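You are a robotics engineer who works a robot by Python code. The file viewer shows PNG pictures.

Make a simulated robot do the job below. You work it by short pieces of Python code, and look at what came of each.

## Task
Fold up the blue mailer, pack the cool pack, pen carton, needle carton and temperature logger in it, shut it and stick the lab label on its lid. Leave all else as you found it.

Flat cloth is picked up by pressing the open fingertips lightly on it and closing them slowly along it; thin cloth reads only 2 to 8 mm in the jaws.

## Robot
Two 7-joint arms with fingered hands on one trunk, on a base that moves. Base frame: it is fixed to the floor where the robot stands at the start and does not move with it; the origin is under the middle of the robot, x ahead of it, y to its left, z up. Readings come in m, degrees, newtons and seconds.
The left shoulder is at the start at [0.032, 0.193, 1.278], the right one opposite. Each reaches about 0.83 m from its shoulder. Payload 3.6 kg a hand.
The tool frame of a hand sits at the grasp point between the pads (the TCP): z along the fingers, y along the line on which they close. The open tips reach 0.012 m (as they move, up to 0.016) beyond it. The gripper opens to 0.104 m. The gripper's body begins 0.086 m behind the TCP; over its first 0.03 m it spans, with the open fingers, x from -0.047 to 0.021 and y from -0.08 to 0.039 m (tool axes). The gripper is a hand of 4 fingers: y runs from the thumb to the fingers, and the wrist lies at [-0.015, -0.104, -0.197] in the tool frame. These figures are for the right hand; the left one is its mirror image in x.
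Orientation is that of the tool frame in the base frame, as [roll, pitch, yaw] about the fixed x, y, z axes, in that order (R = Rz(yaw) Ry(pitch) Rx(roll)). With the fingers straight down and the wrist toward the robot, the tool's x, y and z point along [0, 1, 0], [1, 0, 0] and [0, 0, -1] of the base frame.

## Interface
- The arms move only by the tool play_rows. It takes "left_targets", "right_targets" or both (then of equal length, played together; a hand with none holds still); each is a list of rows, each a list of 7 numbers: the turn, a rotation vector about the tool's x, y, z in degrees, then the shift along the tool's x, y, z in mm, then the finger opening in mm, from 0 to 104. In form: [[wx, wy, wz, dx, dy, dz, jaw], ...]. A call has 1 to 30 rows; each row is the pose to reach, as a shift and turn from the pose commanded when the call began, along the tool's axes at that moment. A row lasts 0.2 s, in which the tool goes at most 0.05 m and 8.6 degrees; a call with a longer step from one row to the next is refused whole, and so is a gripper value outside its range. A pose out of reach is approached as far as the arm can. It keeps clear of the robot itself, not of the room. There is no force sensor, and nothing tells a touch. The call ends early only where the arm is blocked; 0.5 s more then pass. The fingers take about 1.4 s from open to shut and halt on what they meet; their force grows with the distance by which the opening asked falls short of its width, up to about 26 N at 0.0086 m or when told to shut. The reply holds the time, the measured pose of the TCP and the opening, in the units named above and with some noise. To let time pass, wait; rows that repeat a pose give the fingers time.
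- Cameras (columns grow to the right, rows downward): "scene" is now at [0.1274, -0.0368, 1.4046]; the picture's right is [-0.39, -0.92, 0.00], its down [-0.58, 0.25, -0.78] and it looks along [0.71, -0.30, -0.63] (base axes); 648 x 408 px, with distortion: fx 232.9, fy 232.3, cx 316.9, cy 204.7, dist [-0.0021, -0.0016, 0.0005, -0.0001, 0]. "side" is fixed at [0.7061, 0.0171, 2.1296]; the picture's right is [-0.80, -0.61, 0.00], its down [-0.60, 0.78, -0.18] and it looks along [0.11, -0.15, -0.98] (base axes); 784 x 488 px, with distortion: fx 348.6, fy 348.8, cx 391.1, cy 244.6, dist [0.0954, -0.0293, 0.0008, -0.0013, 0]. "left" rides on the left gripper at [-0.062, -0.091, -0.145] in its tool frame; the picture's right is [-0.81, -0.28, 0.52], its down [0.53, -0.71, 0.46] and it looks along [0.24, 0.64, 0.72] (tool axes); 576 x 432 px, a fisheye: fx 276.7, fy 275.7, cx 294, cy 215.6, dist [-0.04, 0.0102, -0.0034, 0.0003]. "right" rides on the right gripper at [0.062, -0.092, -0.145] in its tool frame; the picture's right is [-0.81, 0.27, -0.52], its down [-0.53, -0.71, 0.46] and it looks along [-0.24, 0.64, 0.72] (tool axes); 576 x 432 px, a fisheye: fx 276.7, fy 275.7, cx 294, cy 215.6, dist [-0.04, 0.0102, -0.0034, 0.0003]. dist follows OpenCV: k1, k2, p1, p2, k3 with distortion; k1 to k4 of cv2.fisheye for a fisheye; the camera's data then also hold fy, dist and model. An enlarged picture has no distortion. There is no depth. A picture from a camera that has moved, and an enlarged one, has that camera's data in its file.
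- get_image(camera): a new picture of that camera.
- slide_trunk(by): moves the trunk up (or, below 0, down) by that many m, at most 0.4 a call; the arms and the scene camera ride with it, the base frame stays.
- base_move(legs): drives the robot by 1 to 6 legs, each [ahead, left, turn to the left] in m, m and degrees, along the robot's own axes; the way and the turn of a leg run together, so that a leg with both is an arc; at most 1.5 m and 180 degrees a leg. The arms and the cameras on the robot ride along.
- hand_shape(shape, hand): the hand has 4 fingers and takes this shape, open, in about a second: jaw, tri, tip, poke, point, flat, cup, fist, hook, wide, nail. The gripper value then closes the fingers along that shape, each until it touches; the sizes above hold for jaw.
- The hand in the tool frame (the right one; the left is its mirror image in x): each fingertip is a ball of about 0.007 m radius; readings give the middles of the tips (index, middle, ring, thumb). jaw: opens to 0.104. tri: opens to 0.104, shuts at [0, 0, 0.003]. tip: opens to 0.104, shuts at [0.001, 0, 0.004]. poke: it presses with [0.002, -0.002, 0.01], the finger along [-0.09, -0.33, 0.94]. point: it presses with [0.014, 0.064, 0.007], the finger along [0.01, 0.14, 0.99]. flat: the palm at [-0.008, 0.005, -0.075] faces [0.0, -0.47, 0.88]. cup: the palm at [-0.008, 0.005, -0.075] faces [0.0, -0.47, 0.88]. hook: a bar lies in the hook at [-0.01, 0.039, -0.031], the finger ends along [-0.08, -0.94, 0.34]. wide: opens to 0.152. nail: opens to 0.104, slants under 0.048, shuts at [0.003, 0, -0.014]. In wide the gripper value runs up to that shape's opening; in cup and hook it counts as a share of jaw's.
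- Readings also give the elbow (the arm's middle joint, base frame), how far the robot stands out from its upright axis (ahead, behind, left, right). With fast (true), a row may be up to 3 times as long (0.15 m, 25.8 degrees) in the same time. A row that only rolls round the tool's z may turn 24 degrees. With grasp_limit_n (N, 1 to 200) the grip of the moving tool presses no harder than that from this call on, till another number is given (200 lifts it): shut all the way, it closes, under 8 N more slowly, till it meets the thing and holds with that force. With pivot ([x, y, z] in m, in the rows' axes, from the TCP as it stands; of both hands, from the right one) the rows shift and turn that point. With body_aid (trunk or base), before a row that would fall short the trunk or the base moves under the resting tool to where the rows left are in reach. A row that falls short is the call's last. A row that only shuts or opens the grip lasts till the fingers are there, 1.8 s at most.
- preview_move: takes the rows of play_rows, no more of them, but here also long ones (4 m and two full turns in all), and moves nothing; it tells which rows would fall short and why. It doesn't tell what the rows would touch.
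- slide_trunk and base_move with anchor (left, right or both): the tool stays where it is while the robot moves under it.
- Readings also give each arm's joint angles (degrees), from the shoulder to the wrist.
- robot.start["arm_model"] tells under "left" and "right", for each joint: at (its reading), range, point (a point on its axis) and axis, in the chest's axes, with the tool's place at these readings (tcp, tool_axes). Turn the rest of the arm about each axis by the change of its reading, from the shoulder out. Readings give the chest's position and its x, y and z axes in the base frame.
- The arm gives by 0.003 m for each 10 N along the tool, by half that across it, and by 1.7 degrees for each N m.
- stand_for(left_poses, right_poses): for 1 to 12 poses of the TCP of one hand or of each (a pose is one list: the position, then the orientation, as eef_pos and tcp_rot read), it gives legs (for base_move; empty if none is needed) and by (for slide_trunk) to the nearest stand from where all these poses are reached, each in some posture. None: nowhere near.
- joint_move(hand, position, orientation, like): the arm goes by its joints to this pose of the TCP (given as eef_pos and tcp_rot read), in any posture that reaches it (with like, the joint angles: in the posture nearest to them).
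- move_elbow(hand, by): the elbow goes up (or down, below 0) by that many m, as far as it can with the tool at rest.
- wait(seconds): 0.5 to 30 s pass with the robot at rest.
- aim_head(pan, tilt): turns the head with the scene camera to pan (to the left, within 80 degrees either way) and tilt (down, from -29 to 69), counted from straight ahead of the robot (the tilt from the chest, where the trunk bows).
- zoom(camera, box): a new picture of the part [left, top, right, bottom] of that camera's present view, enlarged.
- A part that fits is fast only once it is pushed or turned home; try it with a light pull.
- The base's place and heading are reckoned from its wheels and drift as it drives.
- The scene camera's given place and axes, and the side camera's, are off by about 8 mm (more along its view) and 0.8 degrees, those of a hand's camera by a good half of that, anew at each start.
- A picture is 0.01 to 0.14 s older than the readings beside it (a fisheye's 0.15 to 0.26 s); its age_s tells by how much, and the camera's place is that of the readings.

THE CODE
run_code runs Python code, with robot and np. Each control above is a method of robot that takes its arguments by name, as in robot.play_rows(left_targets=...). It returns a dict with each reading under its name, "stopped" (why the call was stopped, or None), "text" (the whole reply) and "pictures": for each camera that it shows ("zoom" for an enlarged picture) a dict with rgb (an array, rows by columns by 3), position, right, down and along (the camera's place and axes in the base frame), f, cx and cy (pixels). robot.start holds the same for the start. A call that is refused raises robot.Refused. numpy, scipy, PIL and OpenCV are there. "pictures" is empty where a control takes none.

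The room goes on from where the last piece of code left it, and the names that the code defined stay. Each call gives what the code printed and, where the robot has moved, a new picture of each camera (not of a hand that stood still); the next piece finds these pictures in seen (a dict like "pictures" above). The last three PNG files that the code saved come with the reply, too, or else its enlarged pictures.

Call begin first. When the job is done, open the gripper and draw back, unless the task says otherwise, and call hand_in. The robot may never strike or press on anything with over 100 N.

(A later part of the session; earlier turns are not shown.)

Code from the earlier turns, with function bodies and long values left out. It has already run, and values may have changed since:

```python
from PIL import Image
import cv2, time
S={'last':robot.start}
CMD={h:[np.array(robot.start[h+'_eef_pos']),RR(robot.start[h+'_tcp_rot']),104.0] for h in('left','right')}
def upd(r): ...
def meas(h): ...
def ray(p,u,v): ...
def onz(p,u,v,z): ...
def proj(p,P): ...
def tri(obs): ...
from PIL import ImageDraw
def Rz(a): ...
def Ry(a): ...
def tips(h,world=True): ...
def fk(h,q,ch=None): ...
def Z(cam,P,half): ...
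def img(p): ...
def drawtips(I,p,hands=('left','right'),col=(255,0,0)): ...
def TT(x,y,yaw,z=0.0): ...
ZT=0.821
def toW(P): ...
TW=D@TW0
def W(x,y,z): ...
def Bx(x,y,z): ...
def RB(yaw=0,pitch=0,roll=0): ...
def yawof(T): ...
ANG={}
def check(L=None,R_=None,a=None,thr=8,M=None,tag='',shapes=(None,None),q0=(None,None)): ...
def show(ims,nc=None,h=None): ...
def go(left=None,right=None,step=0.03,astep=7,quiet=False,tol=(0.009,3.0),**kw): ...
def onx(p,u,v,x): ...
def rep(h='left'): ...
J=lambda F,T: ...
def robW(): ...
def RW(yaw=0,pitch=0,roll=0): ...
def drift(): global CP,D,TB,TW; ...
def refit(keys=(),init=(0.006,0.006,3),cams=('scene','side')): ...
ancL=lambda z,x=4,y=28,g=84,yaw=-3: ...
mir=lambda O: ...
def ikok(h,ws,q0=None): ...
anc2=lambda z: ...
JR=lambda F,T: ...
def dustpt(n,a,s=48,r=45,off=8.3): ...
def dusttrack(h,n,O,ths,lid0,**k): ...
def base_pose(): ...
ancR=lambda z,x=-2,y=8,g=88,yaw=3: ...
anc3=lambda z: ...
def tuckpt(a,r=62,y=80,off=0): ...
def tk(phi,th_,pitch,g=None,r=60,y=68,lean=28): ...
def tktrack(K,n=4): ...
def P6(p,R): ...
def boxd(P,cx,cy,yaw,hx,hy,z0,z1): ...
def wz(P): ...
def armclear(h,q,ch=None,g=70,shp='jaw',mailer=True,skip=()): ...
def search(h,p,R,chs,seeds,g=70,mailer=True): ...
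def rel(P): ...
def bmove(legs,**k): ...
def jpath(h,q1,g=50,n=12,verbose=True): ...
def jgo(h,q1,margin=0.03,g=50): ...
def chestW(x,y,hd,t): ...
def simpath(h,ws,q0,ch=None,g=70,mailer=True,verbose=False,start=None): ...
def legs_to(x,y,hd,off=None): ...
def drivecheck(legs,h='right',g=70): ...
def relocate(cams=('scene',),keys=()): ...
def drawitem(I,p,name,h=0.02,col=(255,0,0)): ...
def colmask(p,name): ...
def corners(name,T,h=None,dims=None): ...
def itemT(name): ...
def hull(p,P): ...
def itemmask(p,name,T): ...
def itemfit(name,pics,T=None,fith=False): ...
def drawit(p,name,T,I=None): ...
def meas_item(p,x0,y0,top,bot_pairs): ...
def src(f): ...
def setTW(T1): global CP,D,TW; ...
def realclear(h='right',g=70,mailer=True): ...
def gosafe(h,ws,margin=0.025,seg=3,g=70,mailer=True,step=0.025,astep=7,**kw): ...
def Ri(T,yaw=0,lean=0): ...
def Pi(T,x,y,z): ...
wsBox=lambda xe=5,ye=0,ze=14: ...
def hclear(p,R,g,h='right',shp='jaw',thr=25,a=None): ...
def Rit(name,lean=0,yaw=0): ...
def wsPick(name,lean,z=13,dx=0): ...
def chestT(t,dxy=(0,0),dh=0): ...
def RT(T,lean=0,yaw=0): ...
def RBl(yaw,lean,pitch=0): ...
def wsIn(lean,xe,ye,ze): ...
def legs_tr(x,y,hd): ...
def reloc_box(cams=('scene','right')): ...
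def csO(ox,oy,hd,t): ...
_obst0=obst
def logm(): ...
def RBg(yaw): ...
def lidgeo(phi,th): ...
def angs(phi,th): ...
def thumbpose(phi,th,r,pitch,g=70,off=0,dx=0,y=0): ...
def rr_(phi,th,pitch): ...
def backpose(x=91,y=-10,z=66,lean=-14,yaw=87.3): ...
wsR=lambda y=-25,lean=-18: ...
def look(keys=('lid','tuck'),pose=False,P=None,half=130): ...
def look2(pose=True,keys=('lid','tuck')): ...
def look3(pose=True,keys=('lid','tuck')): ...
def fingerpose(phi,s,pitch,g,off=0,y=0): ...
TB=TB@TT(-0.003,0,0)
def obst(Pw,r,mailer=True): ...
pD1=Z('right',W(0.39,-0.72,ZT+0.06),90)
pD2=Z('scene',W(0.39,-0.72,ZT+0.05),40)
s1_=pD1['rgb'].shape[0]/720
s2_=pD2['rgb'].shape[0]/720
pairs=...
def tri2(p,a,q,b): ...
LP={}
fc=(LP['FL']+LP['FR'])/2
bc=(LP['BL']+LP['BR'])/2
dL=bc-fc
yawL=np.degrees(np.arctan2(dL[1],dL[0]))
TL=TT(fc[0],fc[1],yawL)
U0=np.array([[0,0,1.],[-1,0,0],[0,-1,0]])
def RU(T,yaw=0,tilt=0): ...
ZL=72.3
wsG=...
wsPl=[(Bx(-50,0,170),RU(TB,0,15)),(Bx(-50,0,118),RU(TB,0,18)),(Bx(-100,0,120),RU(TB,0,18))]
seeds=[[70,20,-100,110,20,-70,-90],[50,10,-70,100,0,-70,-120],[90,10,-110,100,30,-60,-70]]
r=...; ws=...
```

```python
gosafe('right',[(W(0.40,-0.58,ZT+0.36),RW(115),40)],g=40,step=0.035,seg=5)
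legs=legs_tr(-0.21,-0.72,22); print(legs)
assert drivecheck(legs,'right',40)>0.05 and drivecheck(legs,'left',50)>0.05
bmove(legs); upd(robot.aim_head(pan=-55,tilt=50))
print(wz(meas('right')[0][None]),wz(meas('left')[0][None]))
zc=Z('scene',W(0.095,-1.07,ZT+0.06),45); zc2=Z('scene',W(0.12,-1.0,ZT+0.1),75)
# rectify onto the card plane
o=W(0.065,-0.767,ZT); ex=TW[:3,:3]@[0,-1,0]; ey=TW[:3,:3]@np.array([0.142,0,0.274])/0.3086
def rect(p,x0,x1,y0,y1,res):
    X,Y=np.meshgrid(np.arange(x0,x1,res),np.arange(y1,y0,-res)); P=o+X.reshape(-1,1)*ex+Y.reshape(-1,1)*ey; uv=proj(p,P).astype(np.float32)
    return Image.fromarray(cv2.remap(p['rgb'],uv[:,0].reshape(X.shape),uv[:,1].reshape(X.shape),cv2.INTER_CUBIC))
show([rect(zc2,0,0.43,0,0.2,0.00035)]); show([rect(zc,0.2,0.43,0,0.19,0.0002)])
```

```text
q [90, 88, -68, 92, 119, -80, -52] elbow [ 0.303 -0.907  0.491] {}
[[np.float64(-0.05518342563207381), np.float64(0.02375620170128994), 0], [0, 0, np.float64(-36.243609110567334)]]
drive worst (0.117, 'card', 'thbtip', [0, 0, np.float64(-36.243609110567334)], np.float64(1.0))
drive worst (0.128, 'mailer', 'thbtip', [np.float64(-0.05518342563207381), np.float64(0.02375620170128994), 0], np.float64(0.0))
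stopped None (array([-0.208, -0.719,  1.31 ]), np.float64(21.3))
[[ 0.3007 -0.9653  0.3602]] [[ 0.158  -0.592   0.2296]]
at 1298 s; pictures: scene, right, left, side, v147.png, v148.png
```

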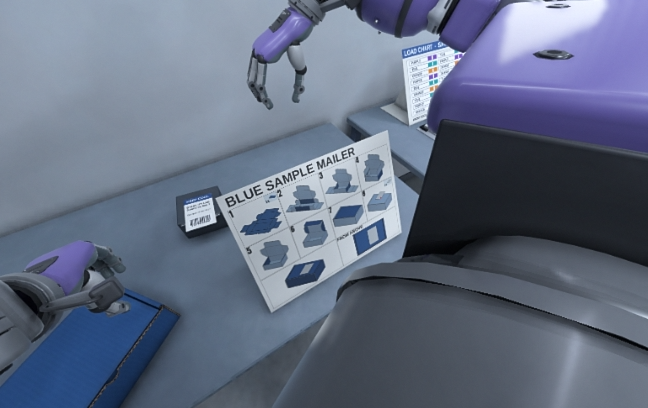

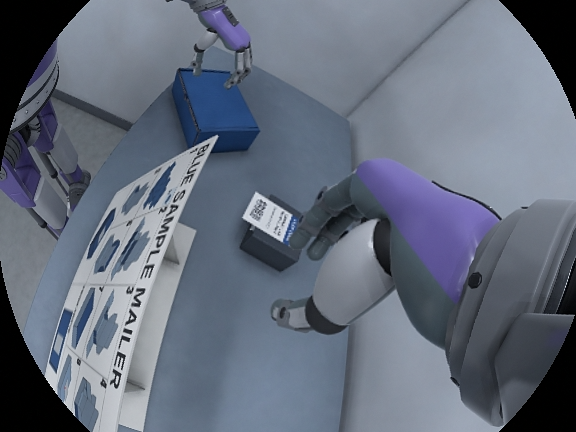

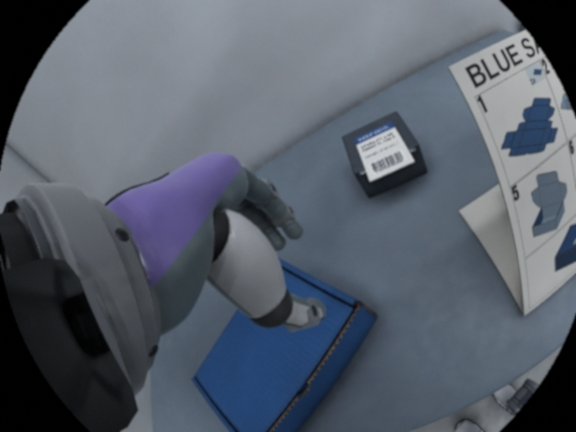

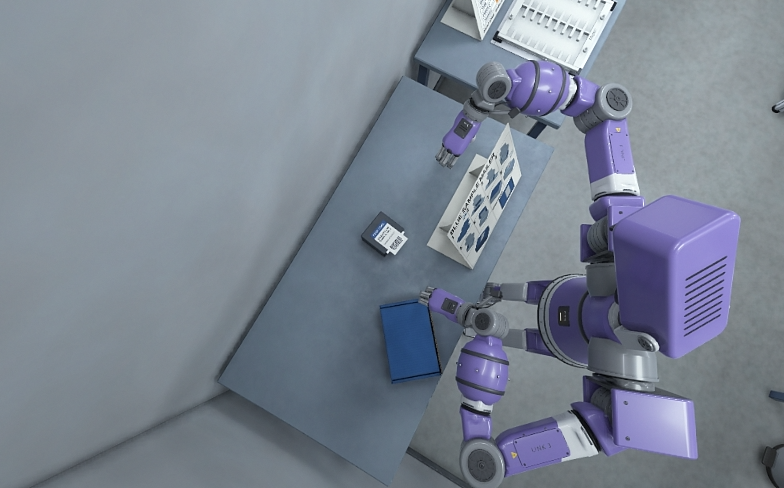

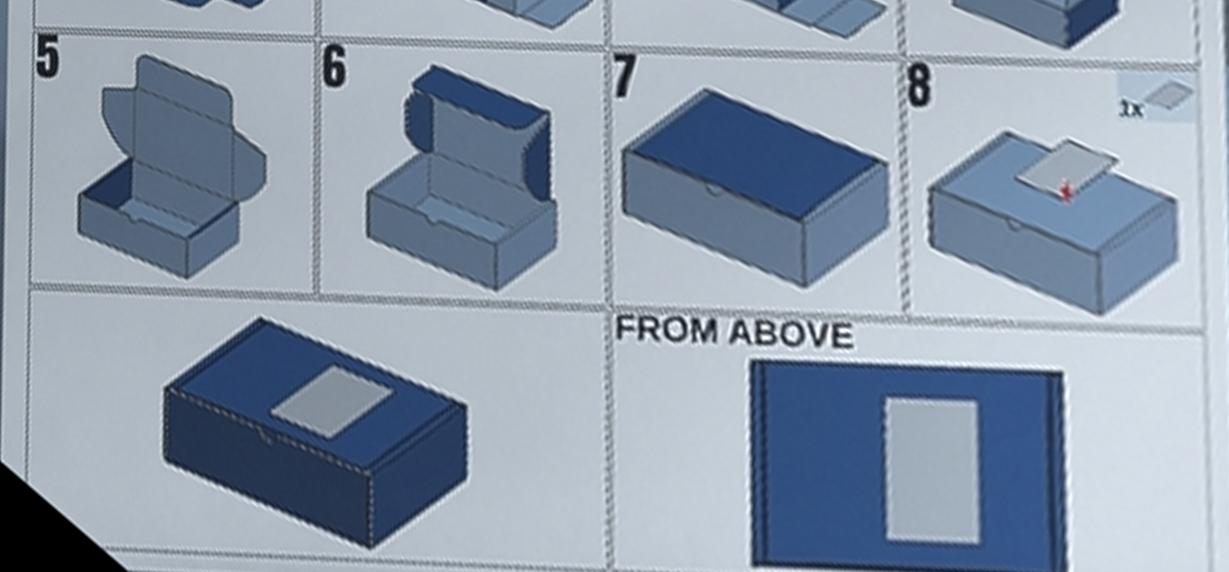

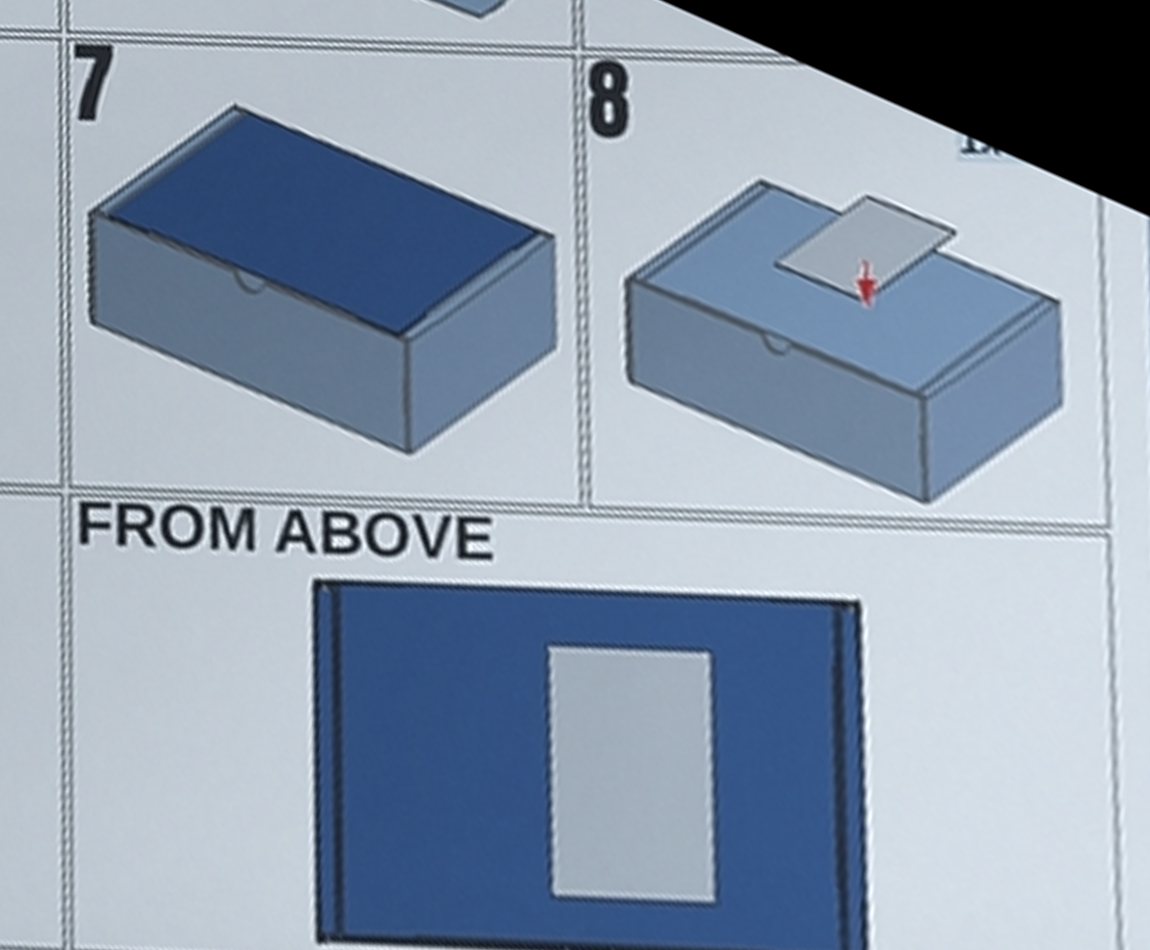

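```python
upd(robot.aim_head(pan=-15,tilt=52))
ws=[(W(0.39,-0.93,ZT+0.30),RW(90),20),(W(0.39,-0.88,ZT+0.11),RW(95),20)]
r=simpath('right',ws,S['last']['right_joint angles'],g=30,start=tuple(CMD['right']),verbose=True); print(r[0])
qL=np.array(S['last']['left_joint angles']); print(qL)
for q7 in np.linspace(qL[6],-90,7):
    q=qL.copy(); q[6]=q7; P,R_,pts,_=fk('left',q); o=armclear('left',q,g=30); k=min(o,key=lambda k_:o[k_][0]); print(round(q7),wz(P[None])[0].round(3),k,o[k],(R_[:,2]@TW[:3,:3]).round(2),(R_[:,1]@TW[:3,:3]).round(2))
```

```text
0 [89, 65, -71, 62, 117, -85, -73] elb [ 0.12 -1.09  0.47] {}
1 [70, 52, -74, 49, 120, -70, -91] elb [ 0.14 -1.04  0.39] {'card': (0.028, 'fore'), 'disp': (0.062, 'mid2')}
(0.028, 'card', 'fore', 1)
[ 88.9  31.6 -95.2 130.   34.9 -80.5  83.5]
84 [ 0.159 -0.592  0.23 ] mailer (0.13213609558718992, 'midtip') [ 0.09 -0.   -1.  ] [1.   0.02 0.09]
55 [ 0.156 -0.573  0.228] mailer (0.12726240337496025, 'idxtip') [ 0.14  0.29 -0.95] [ 0.93 -0.37  0.03]
26 [ 0.161 -0.555  0.233] mailer (0.1266784756856087, 'idxtip') [ 0.29  0.51 -0.81] [ 0.73 -0.66 -0.16]
-3 [ 0.171 -0.542  0.242] mailer (0.13087338709320634, 'idxtip') [ 0.5   0.61 -0.61] [ 0.45 -0.79 -0.41]
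-32 [ 0.185 -0.538  0.255] mailer (0.13880112728342991, 'idxtip') [ 0.72  0.55 -0.42] [ 0.16 -0.72 -0.68]
-61 [ 0.199 -0.543  0.267] mailer (0.1425996699270705, 'mid1') [ 0.89  0.36 -0.26] [-0.07 -0.47 -0.88]
-90 [ 0.209 -0.557  0.276] mailer (0.14022678299804567, 'mid1') [ 0.98  0.09 -0.19] [-0.18 -0.1  -0.98]
at 1300 s; pictures: scene, side
```

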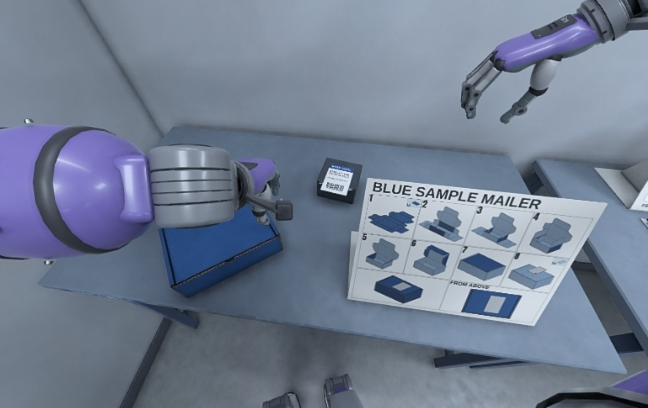

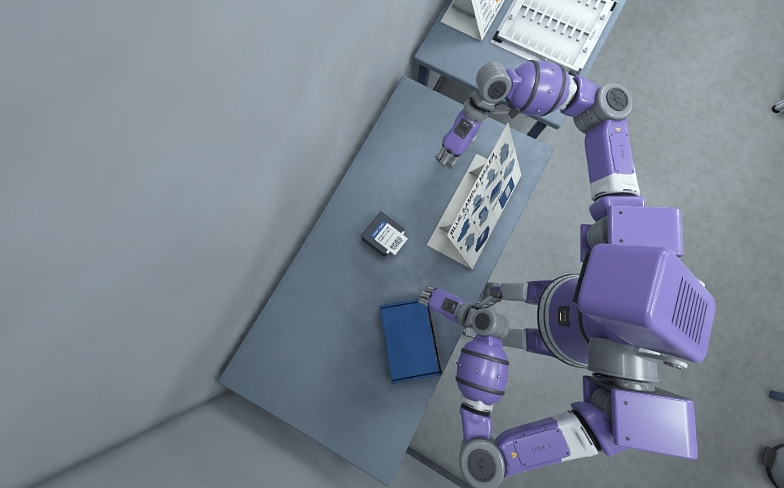

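```python
r=upd(robot.move_elbow(hand='right',by=0.04)); realclear(g=30)
ws=[(W(0.39,-0.92,ZT+0.31),RW(90),20),(W(0.40,-0.85,ZT+0.20),RW(97),20)]
r=simpath('right',ws,S['last']['right_joint angles'],g=30,start=tuple(CMD['right'])); print(r); assert r[0][0]>0.05
gosafe('right',ws,g=30,step=0.03,seg=4,margin=0.04)
wl=[]
for q7 in np.linspace(qL[6],-90,13)[1:]:
    q=qL.copy(); q[6]=q7; P,R_,_,_=fk('left',q); wl.append((P,R_,30))
gosafe('left',wl,g=30,astep=8,seg=4,margin=0.04)
refit(cams=('scene','right'),init=(0.004,0.004,1))
pD1=Z('right',W(0.39,-0.72,ZT+0.07),70); pD2=Z('scene',W(0.39,-0.72,ZT+0.05),34)
show([img(pD1),img(pD2)],2,720)
```

```text
q [100, 88, -80, 92, 120, -79, -52] elbow [ 0.027 -1.169  0.496] {}
((0.094, 'card', 'fore', 1), 32, [[96, 65, -83, 62, 122, -83, -73], [84, 53, -85, 54, 124, -74, -83]])
q [94, 64, -80, 61, 121, -84, -73] elbow [ 0.125 -1.085  0.484] {}
q [84, 52, -83, 53, 122, -75, -83] elbow [ 0.155 -1.03   0.44 ] {}
q [92, 32, -99, 130, 36, -78, 71] elbow [-0.052 -0.303  0.459] {}
q [97, 31, -103, 130, 37, -76, 60] elbow [-0.049 -0.306  0.478] {}
q [100, 30, -106, 130, 37, -74, 48] elbow [-0.047 -0.309  0.493] {}
q [104, 28, -110, 129, 38, -72, 37] elbow [-0.042 -0.315  0.511] {}
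q [107, 28, -114, 130, 38, -69, 26] elbow [-0.041 -0.318  0.526] {}
q [111, 26, -117, 130, 38, -67, 14] elbow [-0.038 -0.324  0.542] {}
q [115, 24, -122, 129, 38, -64, 4] elbow [-0.035 -0.334  0.562] {}
q [118, 22, -125, 129, 38, -62, -7] elbow [-0.033 -0.344  0.579] {}
q [123, 19, -129, 130, 38, -58, -17] elbow [-0.03  -0.359  0.601] {}
q [124, 18, -131, 130, 38, -57, -30] elbow [-0.029 -0.363  0.607] {}
q [124, 18, -130, 130, 38, -57, -44] elbow [-0.029 -0.364  0.607] {}
q [125, 17, -132, 130, 37, -57, -57] elbow [-0.029 -0.366  0.612] {}
silfit W [ 0.1701 -0.4405] yaw 36.5 {}
at 1317 s; pictures: scene, right, left, side, v149.png
```

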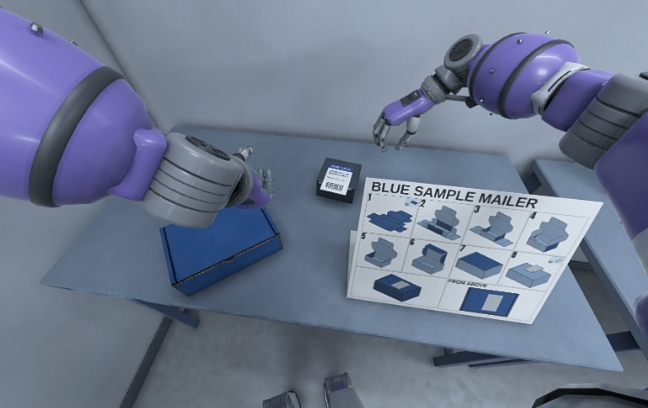

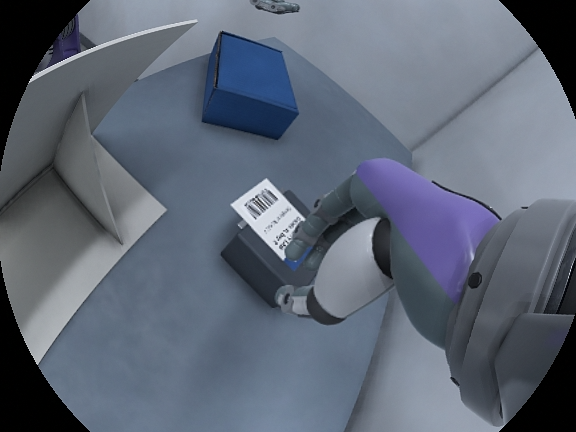

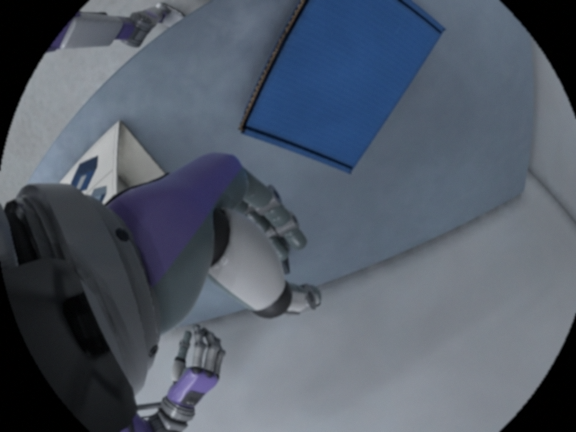

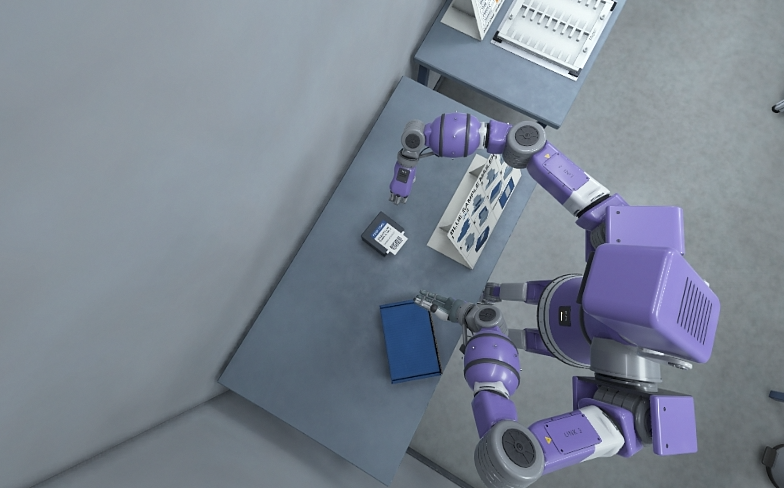

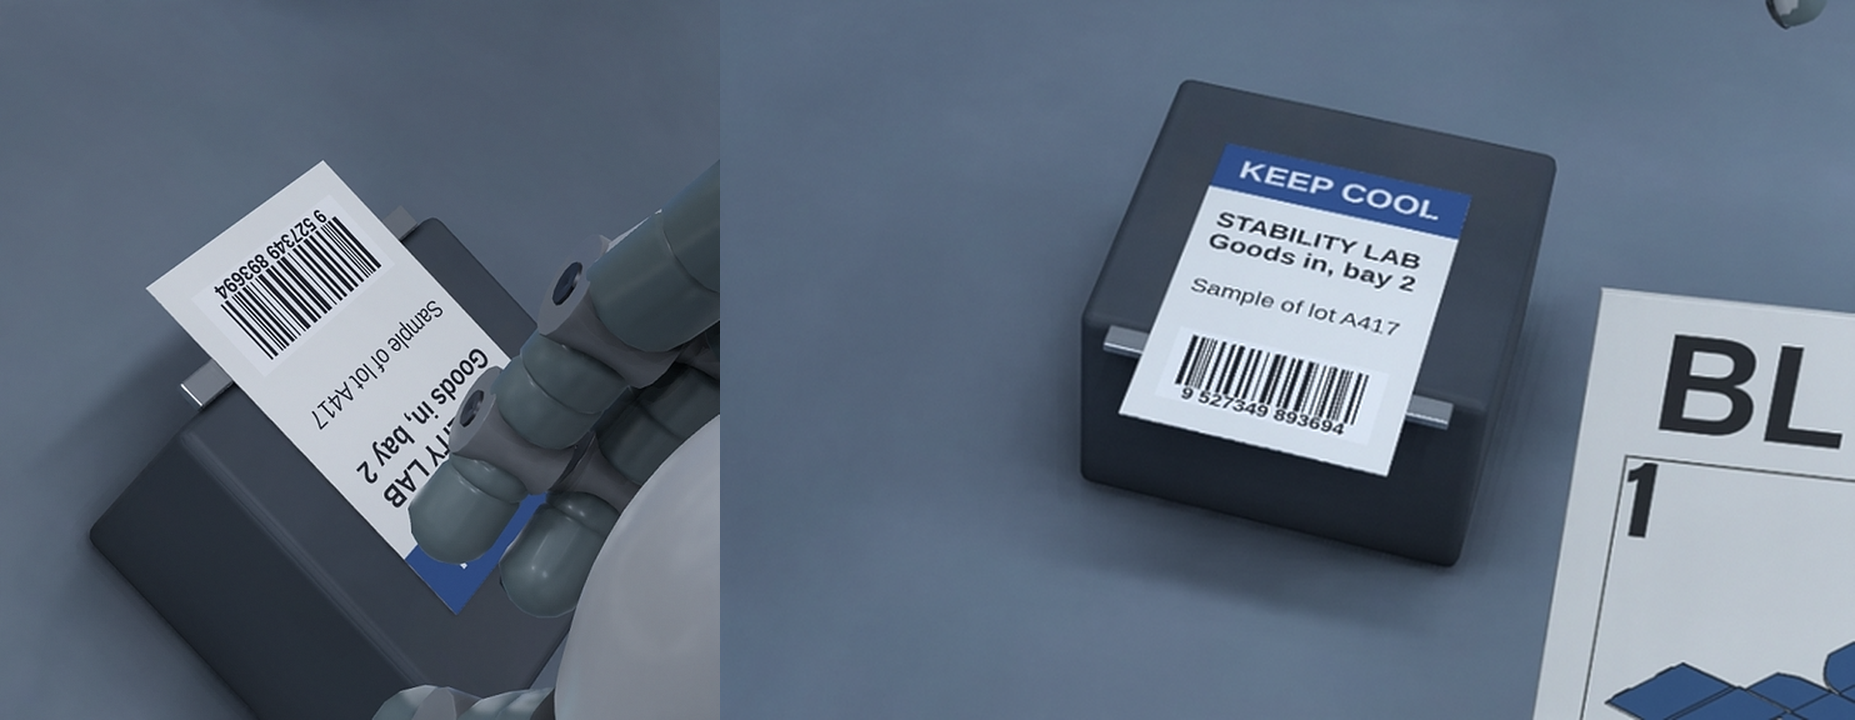

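```python
s1_=pD1['rgb'].shape[0]/720; s2_=pD2['rgb'].shape[0]/720
for k,(a,b) in {'FL':((323,161),(398,413)),'FR':((146,288),(668,476)),'BR':((457,613),(750,196))}.items():
    P,e=tri2(pD1,np.array(a)*s1_,pD2,np.array(b)*s2_); LP[k]=P; print(k,wz(P[None])[0].round(4),'gap %.1f'%(e*1000))
fc=(LP['FL']+LP['FR'])/2; dL=LP['BR']-LP['FR']; yawL=np.degrees(np.arctan2(dL[1],dL[0])); d2=LP['FL']-LP['FR']; yawL2=np.degrees(np.arctan2(d2[1],d2[0]))-90
TL=TT(fc[0],fc[1],(yawL+yawL2)/2); print(toW(fc),yawL-yawof(TW),yawL2-yawof(TW),fc[2]-ZT,np.linalg.norm(dL),np.linalg.norm(d2))
r=upd(robot.move_elbow(hand='left',by=-0.06)); realclear('left',30)
ZL=72.3
wsG=[(Pi(TL,-70,30,200),RU(TL,-6,8),26),(Pi(TL,-45,0,125),RU(TL,-6,4),26),(Pi(TL,-35,0,ZL+1),RU(TL,-6),26),(Pi(TL,7,0,ZL),RU(TL,-6),26)]
r=simpath('left',wsG,S['last']['left_joint angles'],g=26,start=tuple(CMD['left']),verbose=True); print(r[0],r[1])
check(wsG[-1],None,thr=20)
```

```text
FL [ 0.3459 -0.6741  0.0719] gap 1.2
FR [ 0.331  -0.7497  0.0722] gap 1.0
BR [ 0.4441 -0.771   0.0715] gap 0.9
[[ 0.3384 -0.7119  0.893 ]] -10.656237680638812 -11.19433840413531 0.07202358315765589 0.11515920265198286 0.07703916676305515
q [112, 25, -119, 130, 38, -66, -71] elbow [-0.037 -0.327  0.551] {}
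0 [101, 8, -124, 106, 26, -48, -83] elb [ 0.02 -0.4   0.49] {}
1 [86, 1, -125, 90, 12, -47, -79] elb [ 0.02 -0.44  0.41] {'card': (0.054, 'ring0'), 'disp': (0.037, 'idxtip'), 'mailer': (0.068, 'palm')}
2 [75, -1, -125, 78, -1, -42, -74] elb [ 0.01 -0.46  0.36] {'card': (0.056, 'ring0'), 'plate': (0.051, 'ring0'), 'disp': (0.02, 'idxtip'), 'table': (0.026, 'ring0'), 'mailer': (0.057, 'palm')}
3 [75, -6, -125, 65, 3, -34, -76] elb [ 0.02 -0.49  0.36] {'card': (0.047, 'wrist'), 'plate': (0.05, 'ring0'), 'disp': (-0.022, 'idxtip'), 'table': (0.025, 'ring0'), 'mailer': (0.067, 'cam')}
(-0.022, 'disp', 'idxtip', 3) 17
 L q=[76, -7, -126, 65, 3, -34, -74] |table:mid1 16
at 1318 s; pictures: scene, side
```

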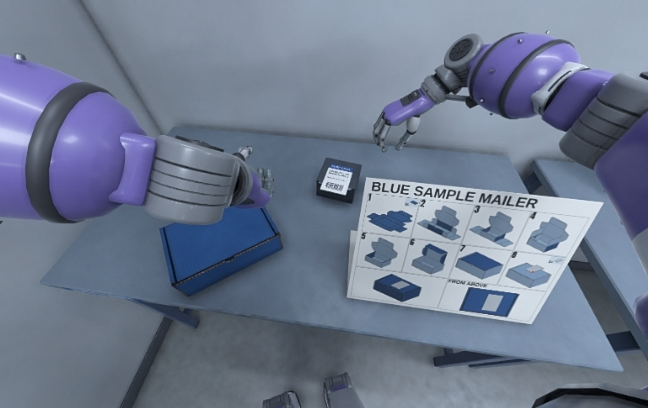

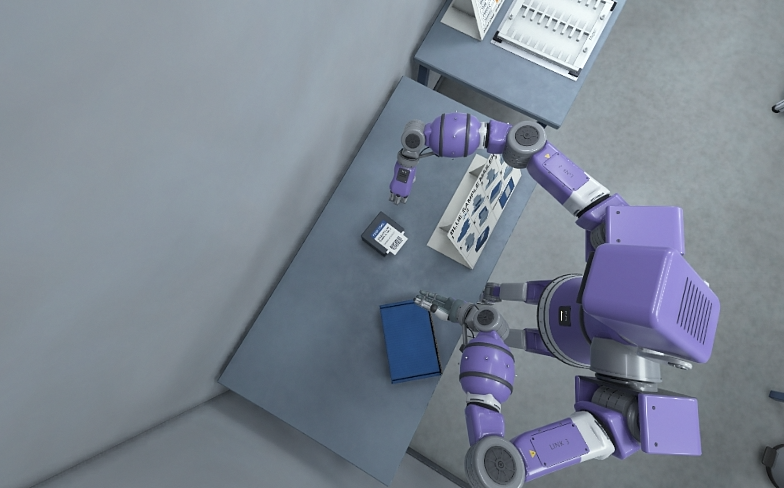

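```python
_obst1=obst
def obst(Pw,r,mailer=True):
    D_=_obst1(Pw,r,mailer); c=toW(Pi(TL,90,0,0))[0]; D_['disp']=boxd(Pw,c[0],c[1],yawof(TL)-yawof(TW),0.061,0.061,0,0.072)-r; return D_
def toL(P): return ((np.atleast_2d(P)-TL[:3,3]-[0,0,ZT])@TL[:3,:3])*1000
gosafe('left',wsG[:2],g=26,margin=0.03,seg=3,step=0.025)
gosafe('left',[(Pi(TL,-22,0,ZL+1),RU(TL,-6),26)],g=26,margin=0.018,seg=2,step=0.015)
print(toL(tips('left')).round(1).tolist())
def labelpts(T=None,z=72.1):
    T=TL if T is None else T; c=[(0,38),(114,38),(114,-38),(0,-38)]
    return np.array([Pi(T,*(np.array(c[i])+(np.array(c[(i+1)%4])-np.array(c[i]))*t),z) for i in range(4) for t in np.linspace(0,1,10)[:-1]])
def drawpts(I,p,P,col=(255,0,0)):
    d=ImageDraw.Draw(I)
    for u,v in proj(p,P): d.ellipse([u-1.2,v-1.2,u+1.2,v+1.2],fill=col)
    return I
a=Z('right',Pi(TL,10,0,72),60); b=Z('left',Pi(TL,20,0,72),100); c=Z('scene',Pi(TL,10,0,72),26)
show([drawpts(drawtips(img(p),p,('left',)),p,labelpts()) for p in(a,b)],2,700); show([drawtips(img(c),c,('left',))],1,600)
```

```text
q [97, 11, -120, 106, 26, -50, -88] elbow [ 0.015 -0.391  0.471] {'card': (0.081, 'palm')}
q [80, 4, -118, 90, 12, -47, -88] elbow [ 0.011 -0.428  0.385] {'card': (0.056, 'ring0'), 'disp': (0.07, 'idxtip'), 'table': (0.083, 'ring0'), 'mailer': (0.067, 'palm')}
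q [71, 1, -117, 74, 0, -39, -84] elbow [-0.002 -0.455  0.337] {'card': (0.058, 'wrist'), 'plate': (0.052, 'ring0'), 'disp': (0.039, 'idxtip'), 'table': (0.027, 'ring0'), 'mailer': (0.058, 'palm')}
[[-15.9, 8.0, 54.7], [-18.3, -9.2, 54.4], [-23.9, -24.1, 53.3], [-16.8, 2.0, 95.7]]
at 1324 s; pictures: scene, left, side, v150.png, v151.png
```

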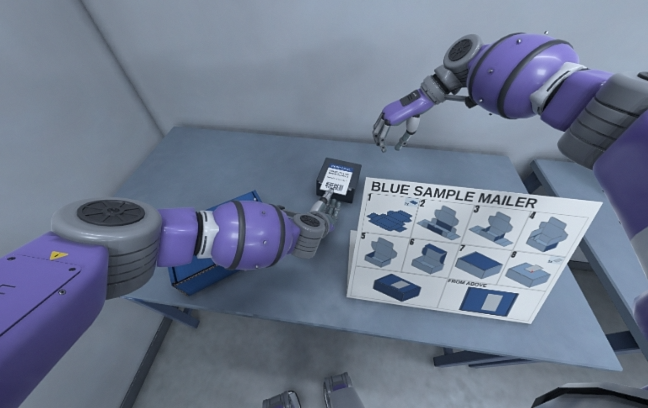

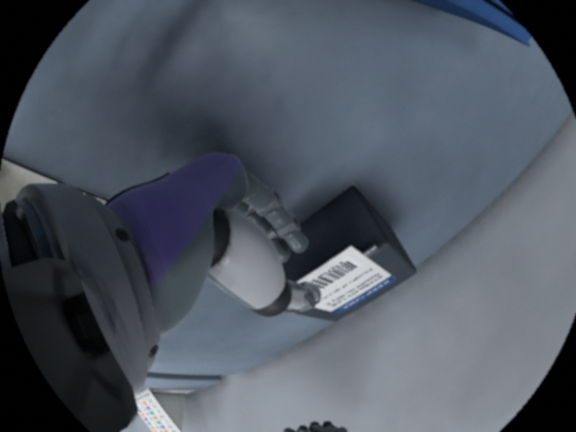

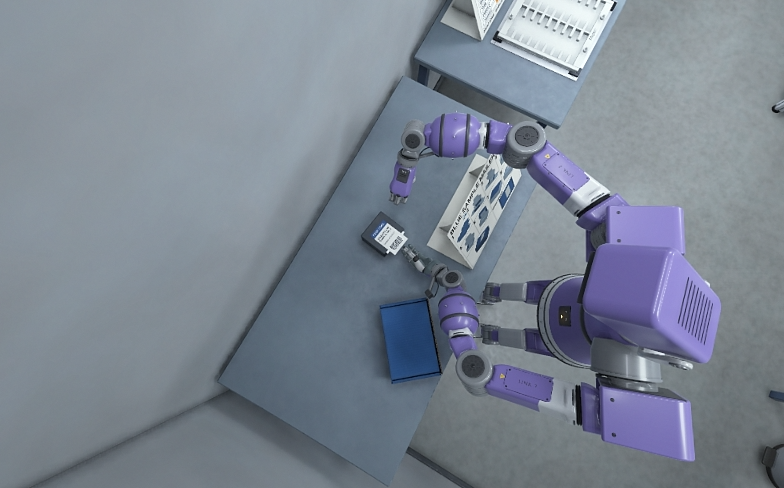

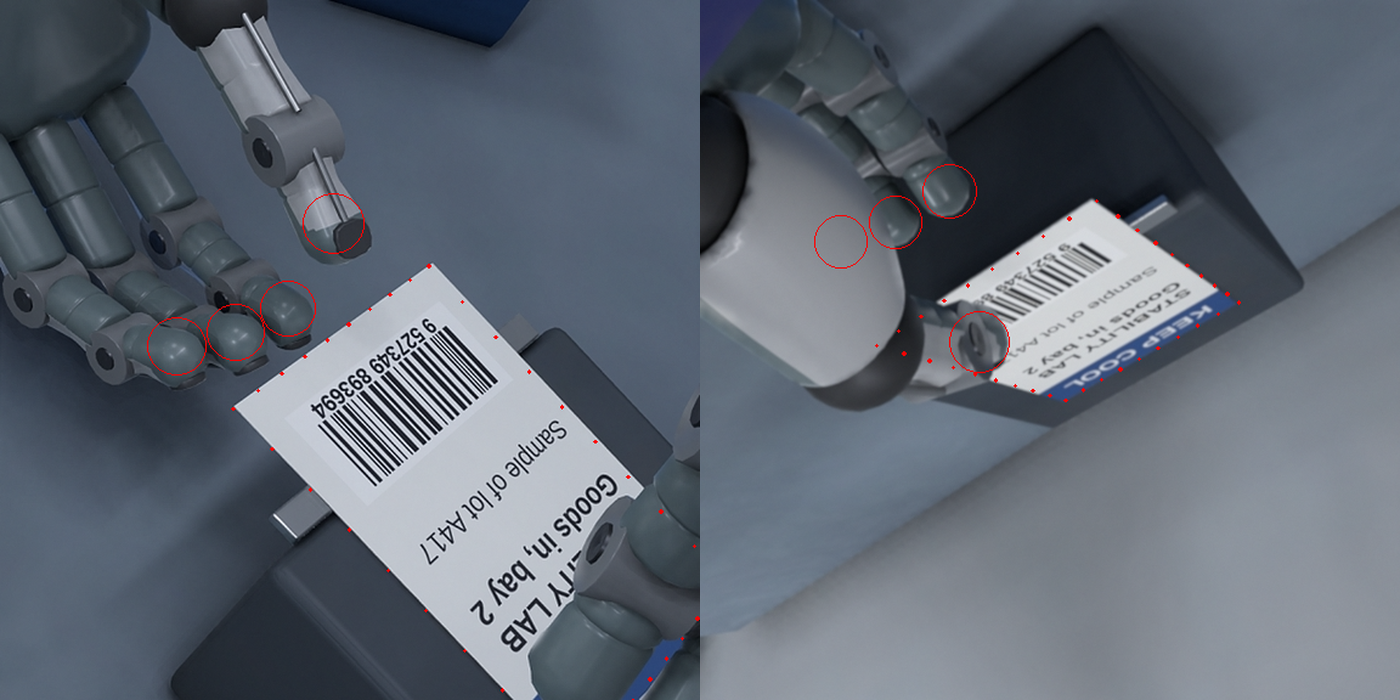

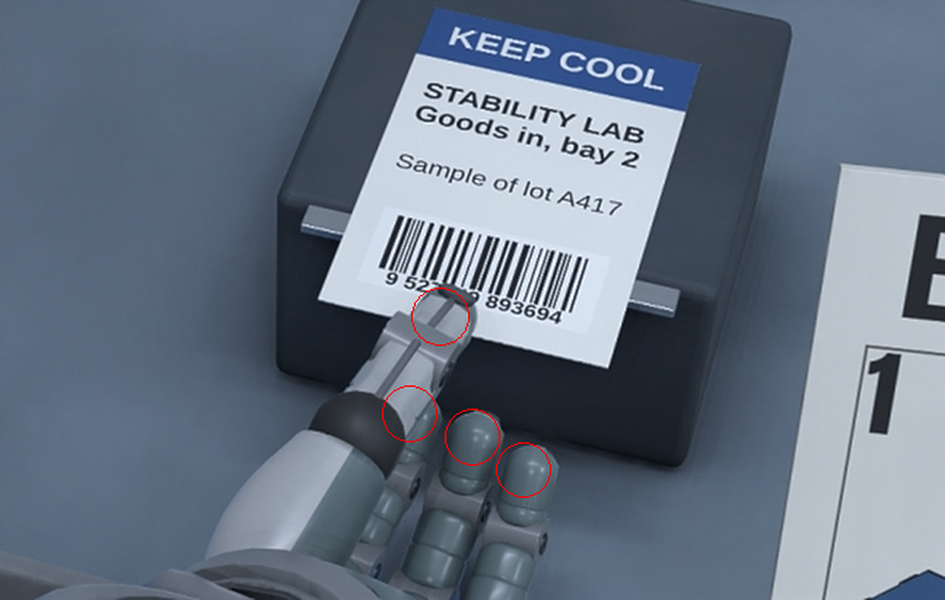

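```python
Ru=RU(TL,-6)
go(left=[(Pi(TL,-8,0,71),Ru,24),(Pi(TL,5.5,0,71),Ru,20)],step=0.005); t=toL(tips('left')); print(t.round(1).tolist())
zc=71+(72.2-((t[0,2]+t[1,2])/2+t[3,2])/2); xc=5.5+(11.5-t[[0,1,3],0].mean()); print(zc,xc)
go(left=[(Pi(TL,xc,0,zc),Ru,9)],step=0.003); go(left=[(None,None,None)]); t=toL(tips('left')); print(t.round(1).tolist())
a=Z('right',Pi(TL,10,0,72),60); b=Z('left',Pi(TL,20,0,72),80)
show([drawpts(drawtips(img(p),p,('left',)),p,labelpts()) for p in(a,b)],2,700)
```

```text
left err [ 1.8  1.1 -0.4] 0.2 deg gap 0.0195 q [68, -2, -112, 65, 3, -34, -91]
[[10.0, 7.8, 52.7], [8.8, -9.9, 54.0], [3.5, -24.5, 52.5], [9.1, 1.6, 89.1]]
71.98473492779537 7.720626659626101
left err [1.9 0.5 1.9] 0.2 deg gap 0.0114 q [67, -2, -110, 64, 3, -34, -94]
left err [ 2.6 -0.6  0.7] 0.1 deg gap 0.0087 q [67, -2, -110, 64, 3, -34, -93]
[[15.0, 6.8, 61.4], [12.4, -10.2, 60.5], [7.2, -25.9, 60.1], [13.1, 0.4, 84.4]]
at 1327 s; pictures: scene, left, side, v152.png
```

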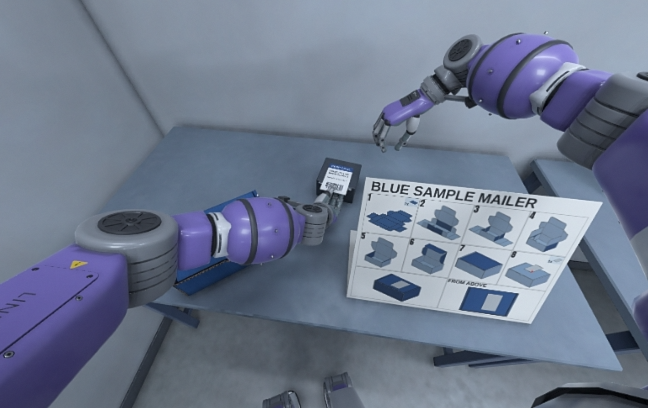

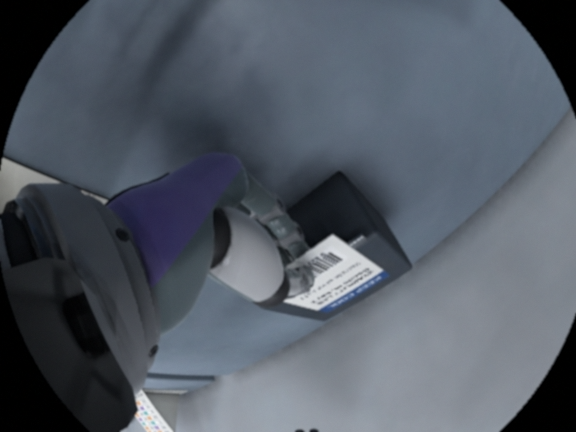

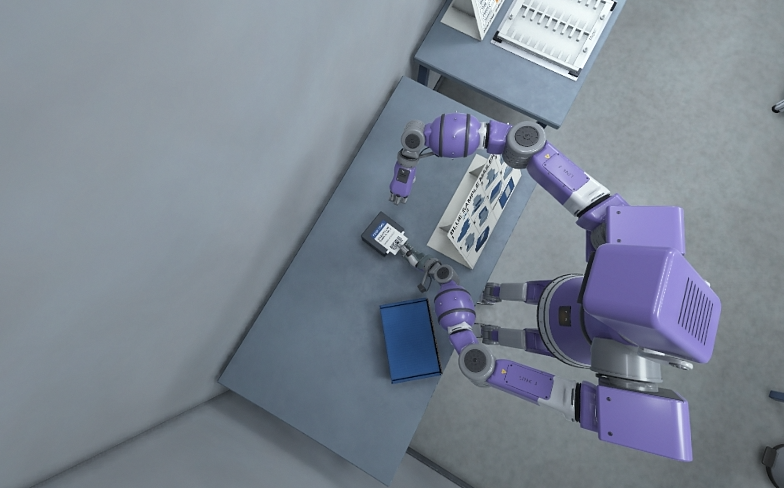

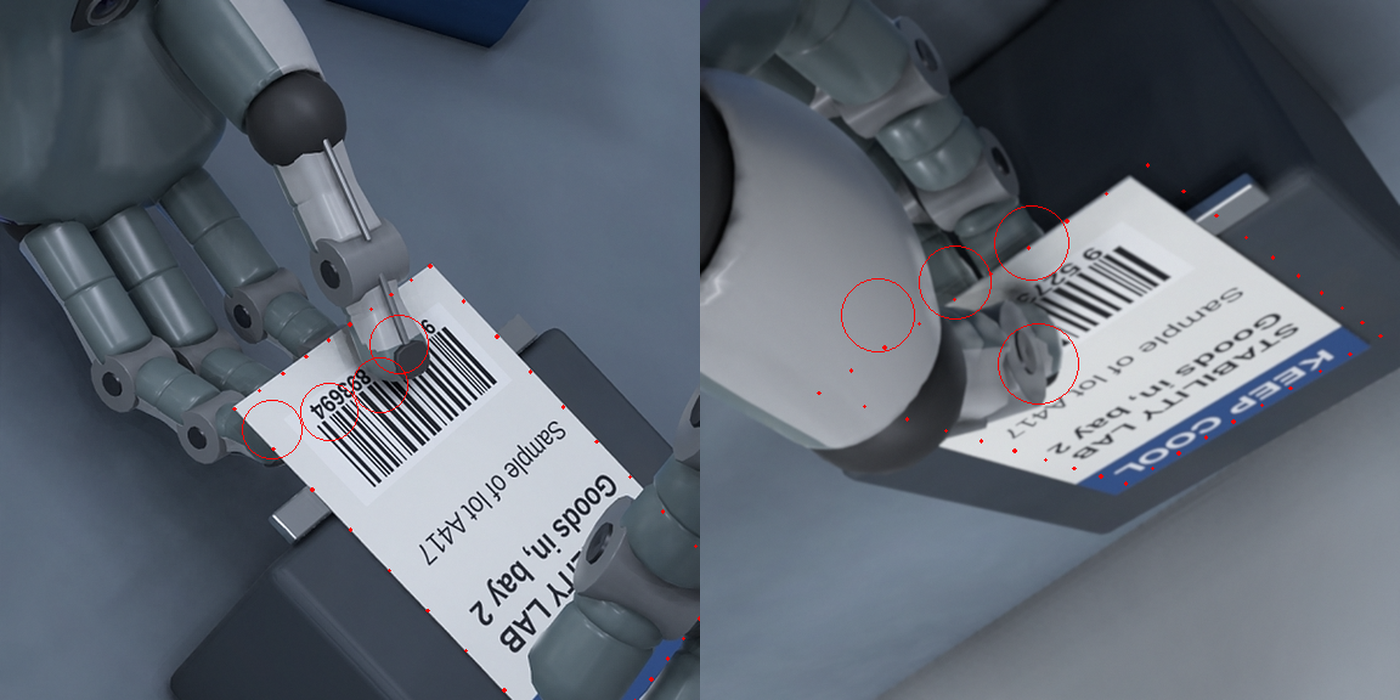

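```python
xc-=2.5; zc-=0.3
go(left=[(Pi(TL,xc,0,zc),Ru,9)],step=0.003); print(toL(tips('left')).round(1).tolist())
go(left=[(None,None,0)],grasp_limit_n=12); go(left=[(None,None,0)]); print(toL(tips('left')).round(1).tolist(),S['last']['left_fingertips'])
a=Z('right',Pi(TL,30,0,72),70); b=Z('left',Pi(TL,20,0,72),80)
show([drawpts(img(p),p,labelpts()) for p in(a,b)],2,700)
```

```text
left err [2.8 0.6 1.6] 0.1 deg gap 0.0086 q [66, -1, -108, 65, 3, -35, -96]
[[11.8, 7.7, 62.0], [9.2, -9.2, 61.1], [4.0, -24.9, 60.7], [9.9, 1.4, 85.0]]
left err [ 1.3 -1.1  1.5] 0.0 deg gap 0.0004 q [66, -2, -108, 65, 2, -35, -96]
left err [ 1.7 -1.2  1.6] 0.2 deg gap 0.0004 q [66, -2, -108, 65, 2, -35, -96]
[[11.3, 5.0, 68.8], [8.7, -10.7, 69.8], [4.2, -27.0, 69.7], [9.8, 0.5, 80.2]] [[-0.005, 0.0045, 0.0036], [0.0109, 0.0035, 0.0027], [0.0276, 0.0036, 0.0], [-0.0004, -0.0069, 0.0026]]
at 1329 s; pictures: scene, left, side, v153.png
```

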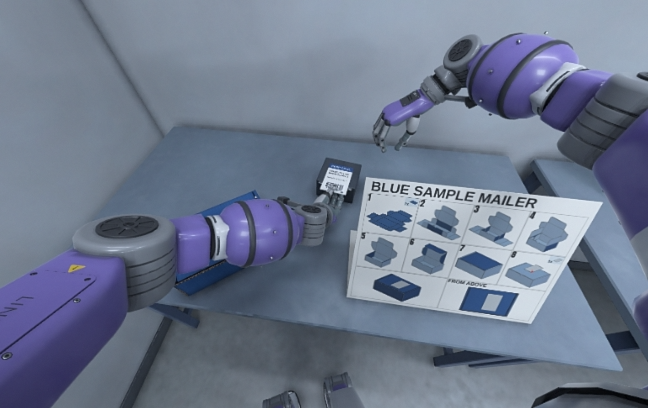

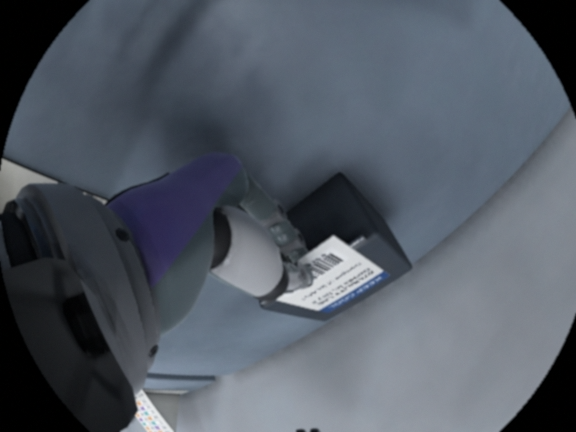

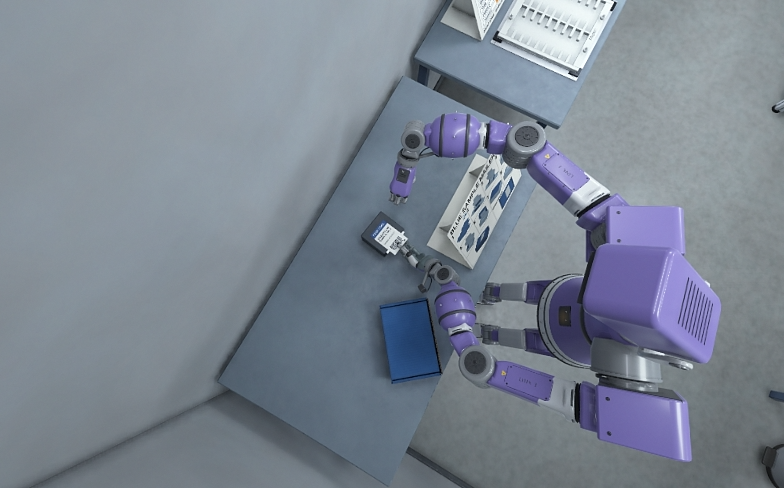

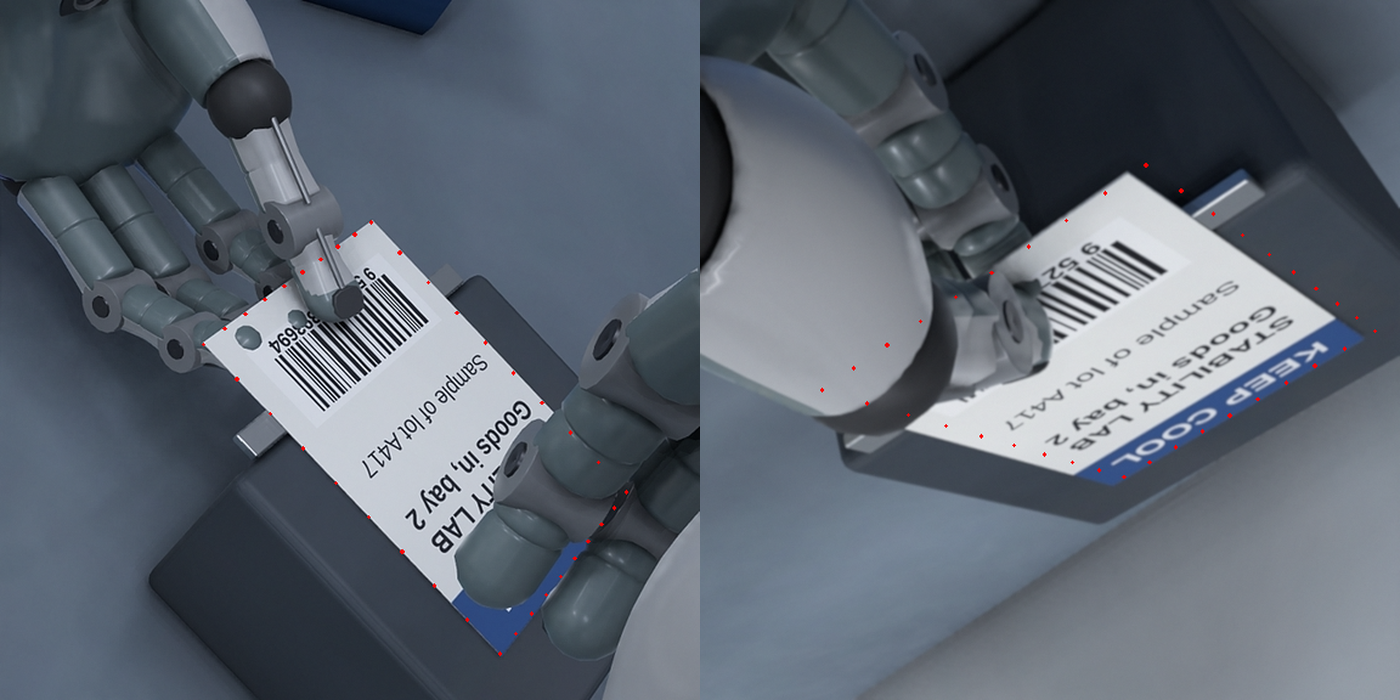

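```python
go(left=[(Pi(TL,xc-1,0,zc+15),RU(TL,-6,5),None)],step=0.003,astep=1.5); print(toL(tips('left')).round(1).tolist(),S['last']['left_fingertips'])
a=Z('right',Pi(TL,30,0,76),70); b=Z('left',Pi(TL,20,0,82),80)
show([drawpts(img(p),p,labelpts()) for p in(a,b)],2,700)
```

```text
left err [ 1.4 -1.1  0. ] 0.4 deg gap 0.0004 q [72, -2, -111, 69, 16, -38, -101]
[[9.5, 4.8, 80.1], [6.9, -11.0, 81.7], [3.1, -27.2, 83.2], [10.1, 0.5, 91.6]] [[-0.0048, 0.0063, 0.0035], [0.0112, 0.0047, 0.0025], [0.0277, 0.0033, 0.0004], [-0.0006, -0.0052, 0.0036]]
at 1330 s; pictures: scene, left, side, v154.png
```

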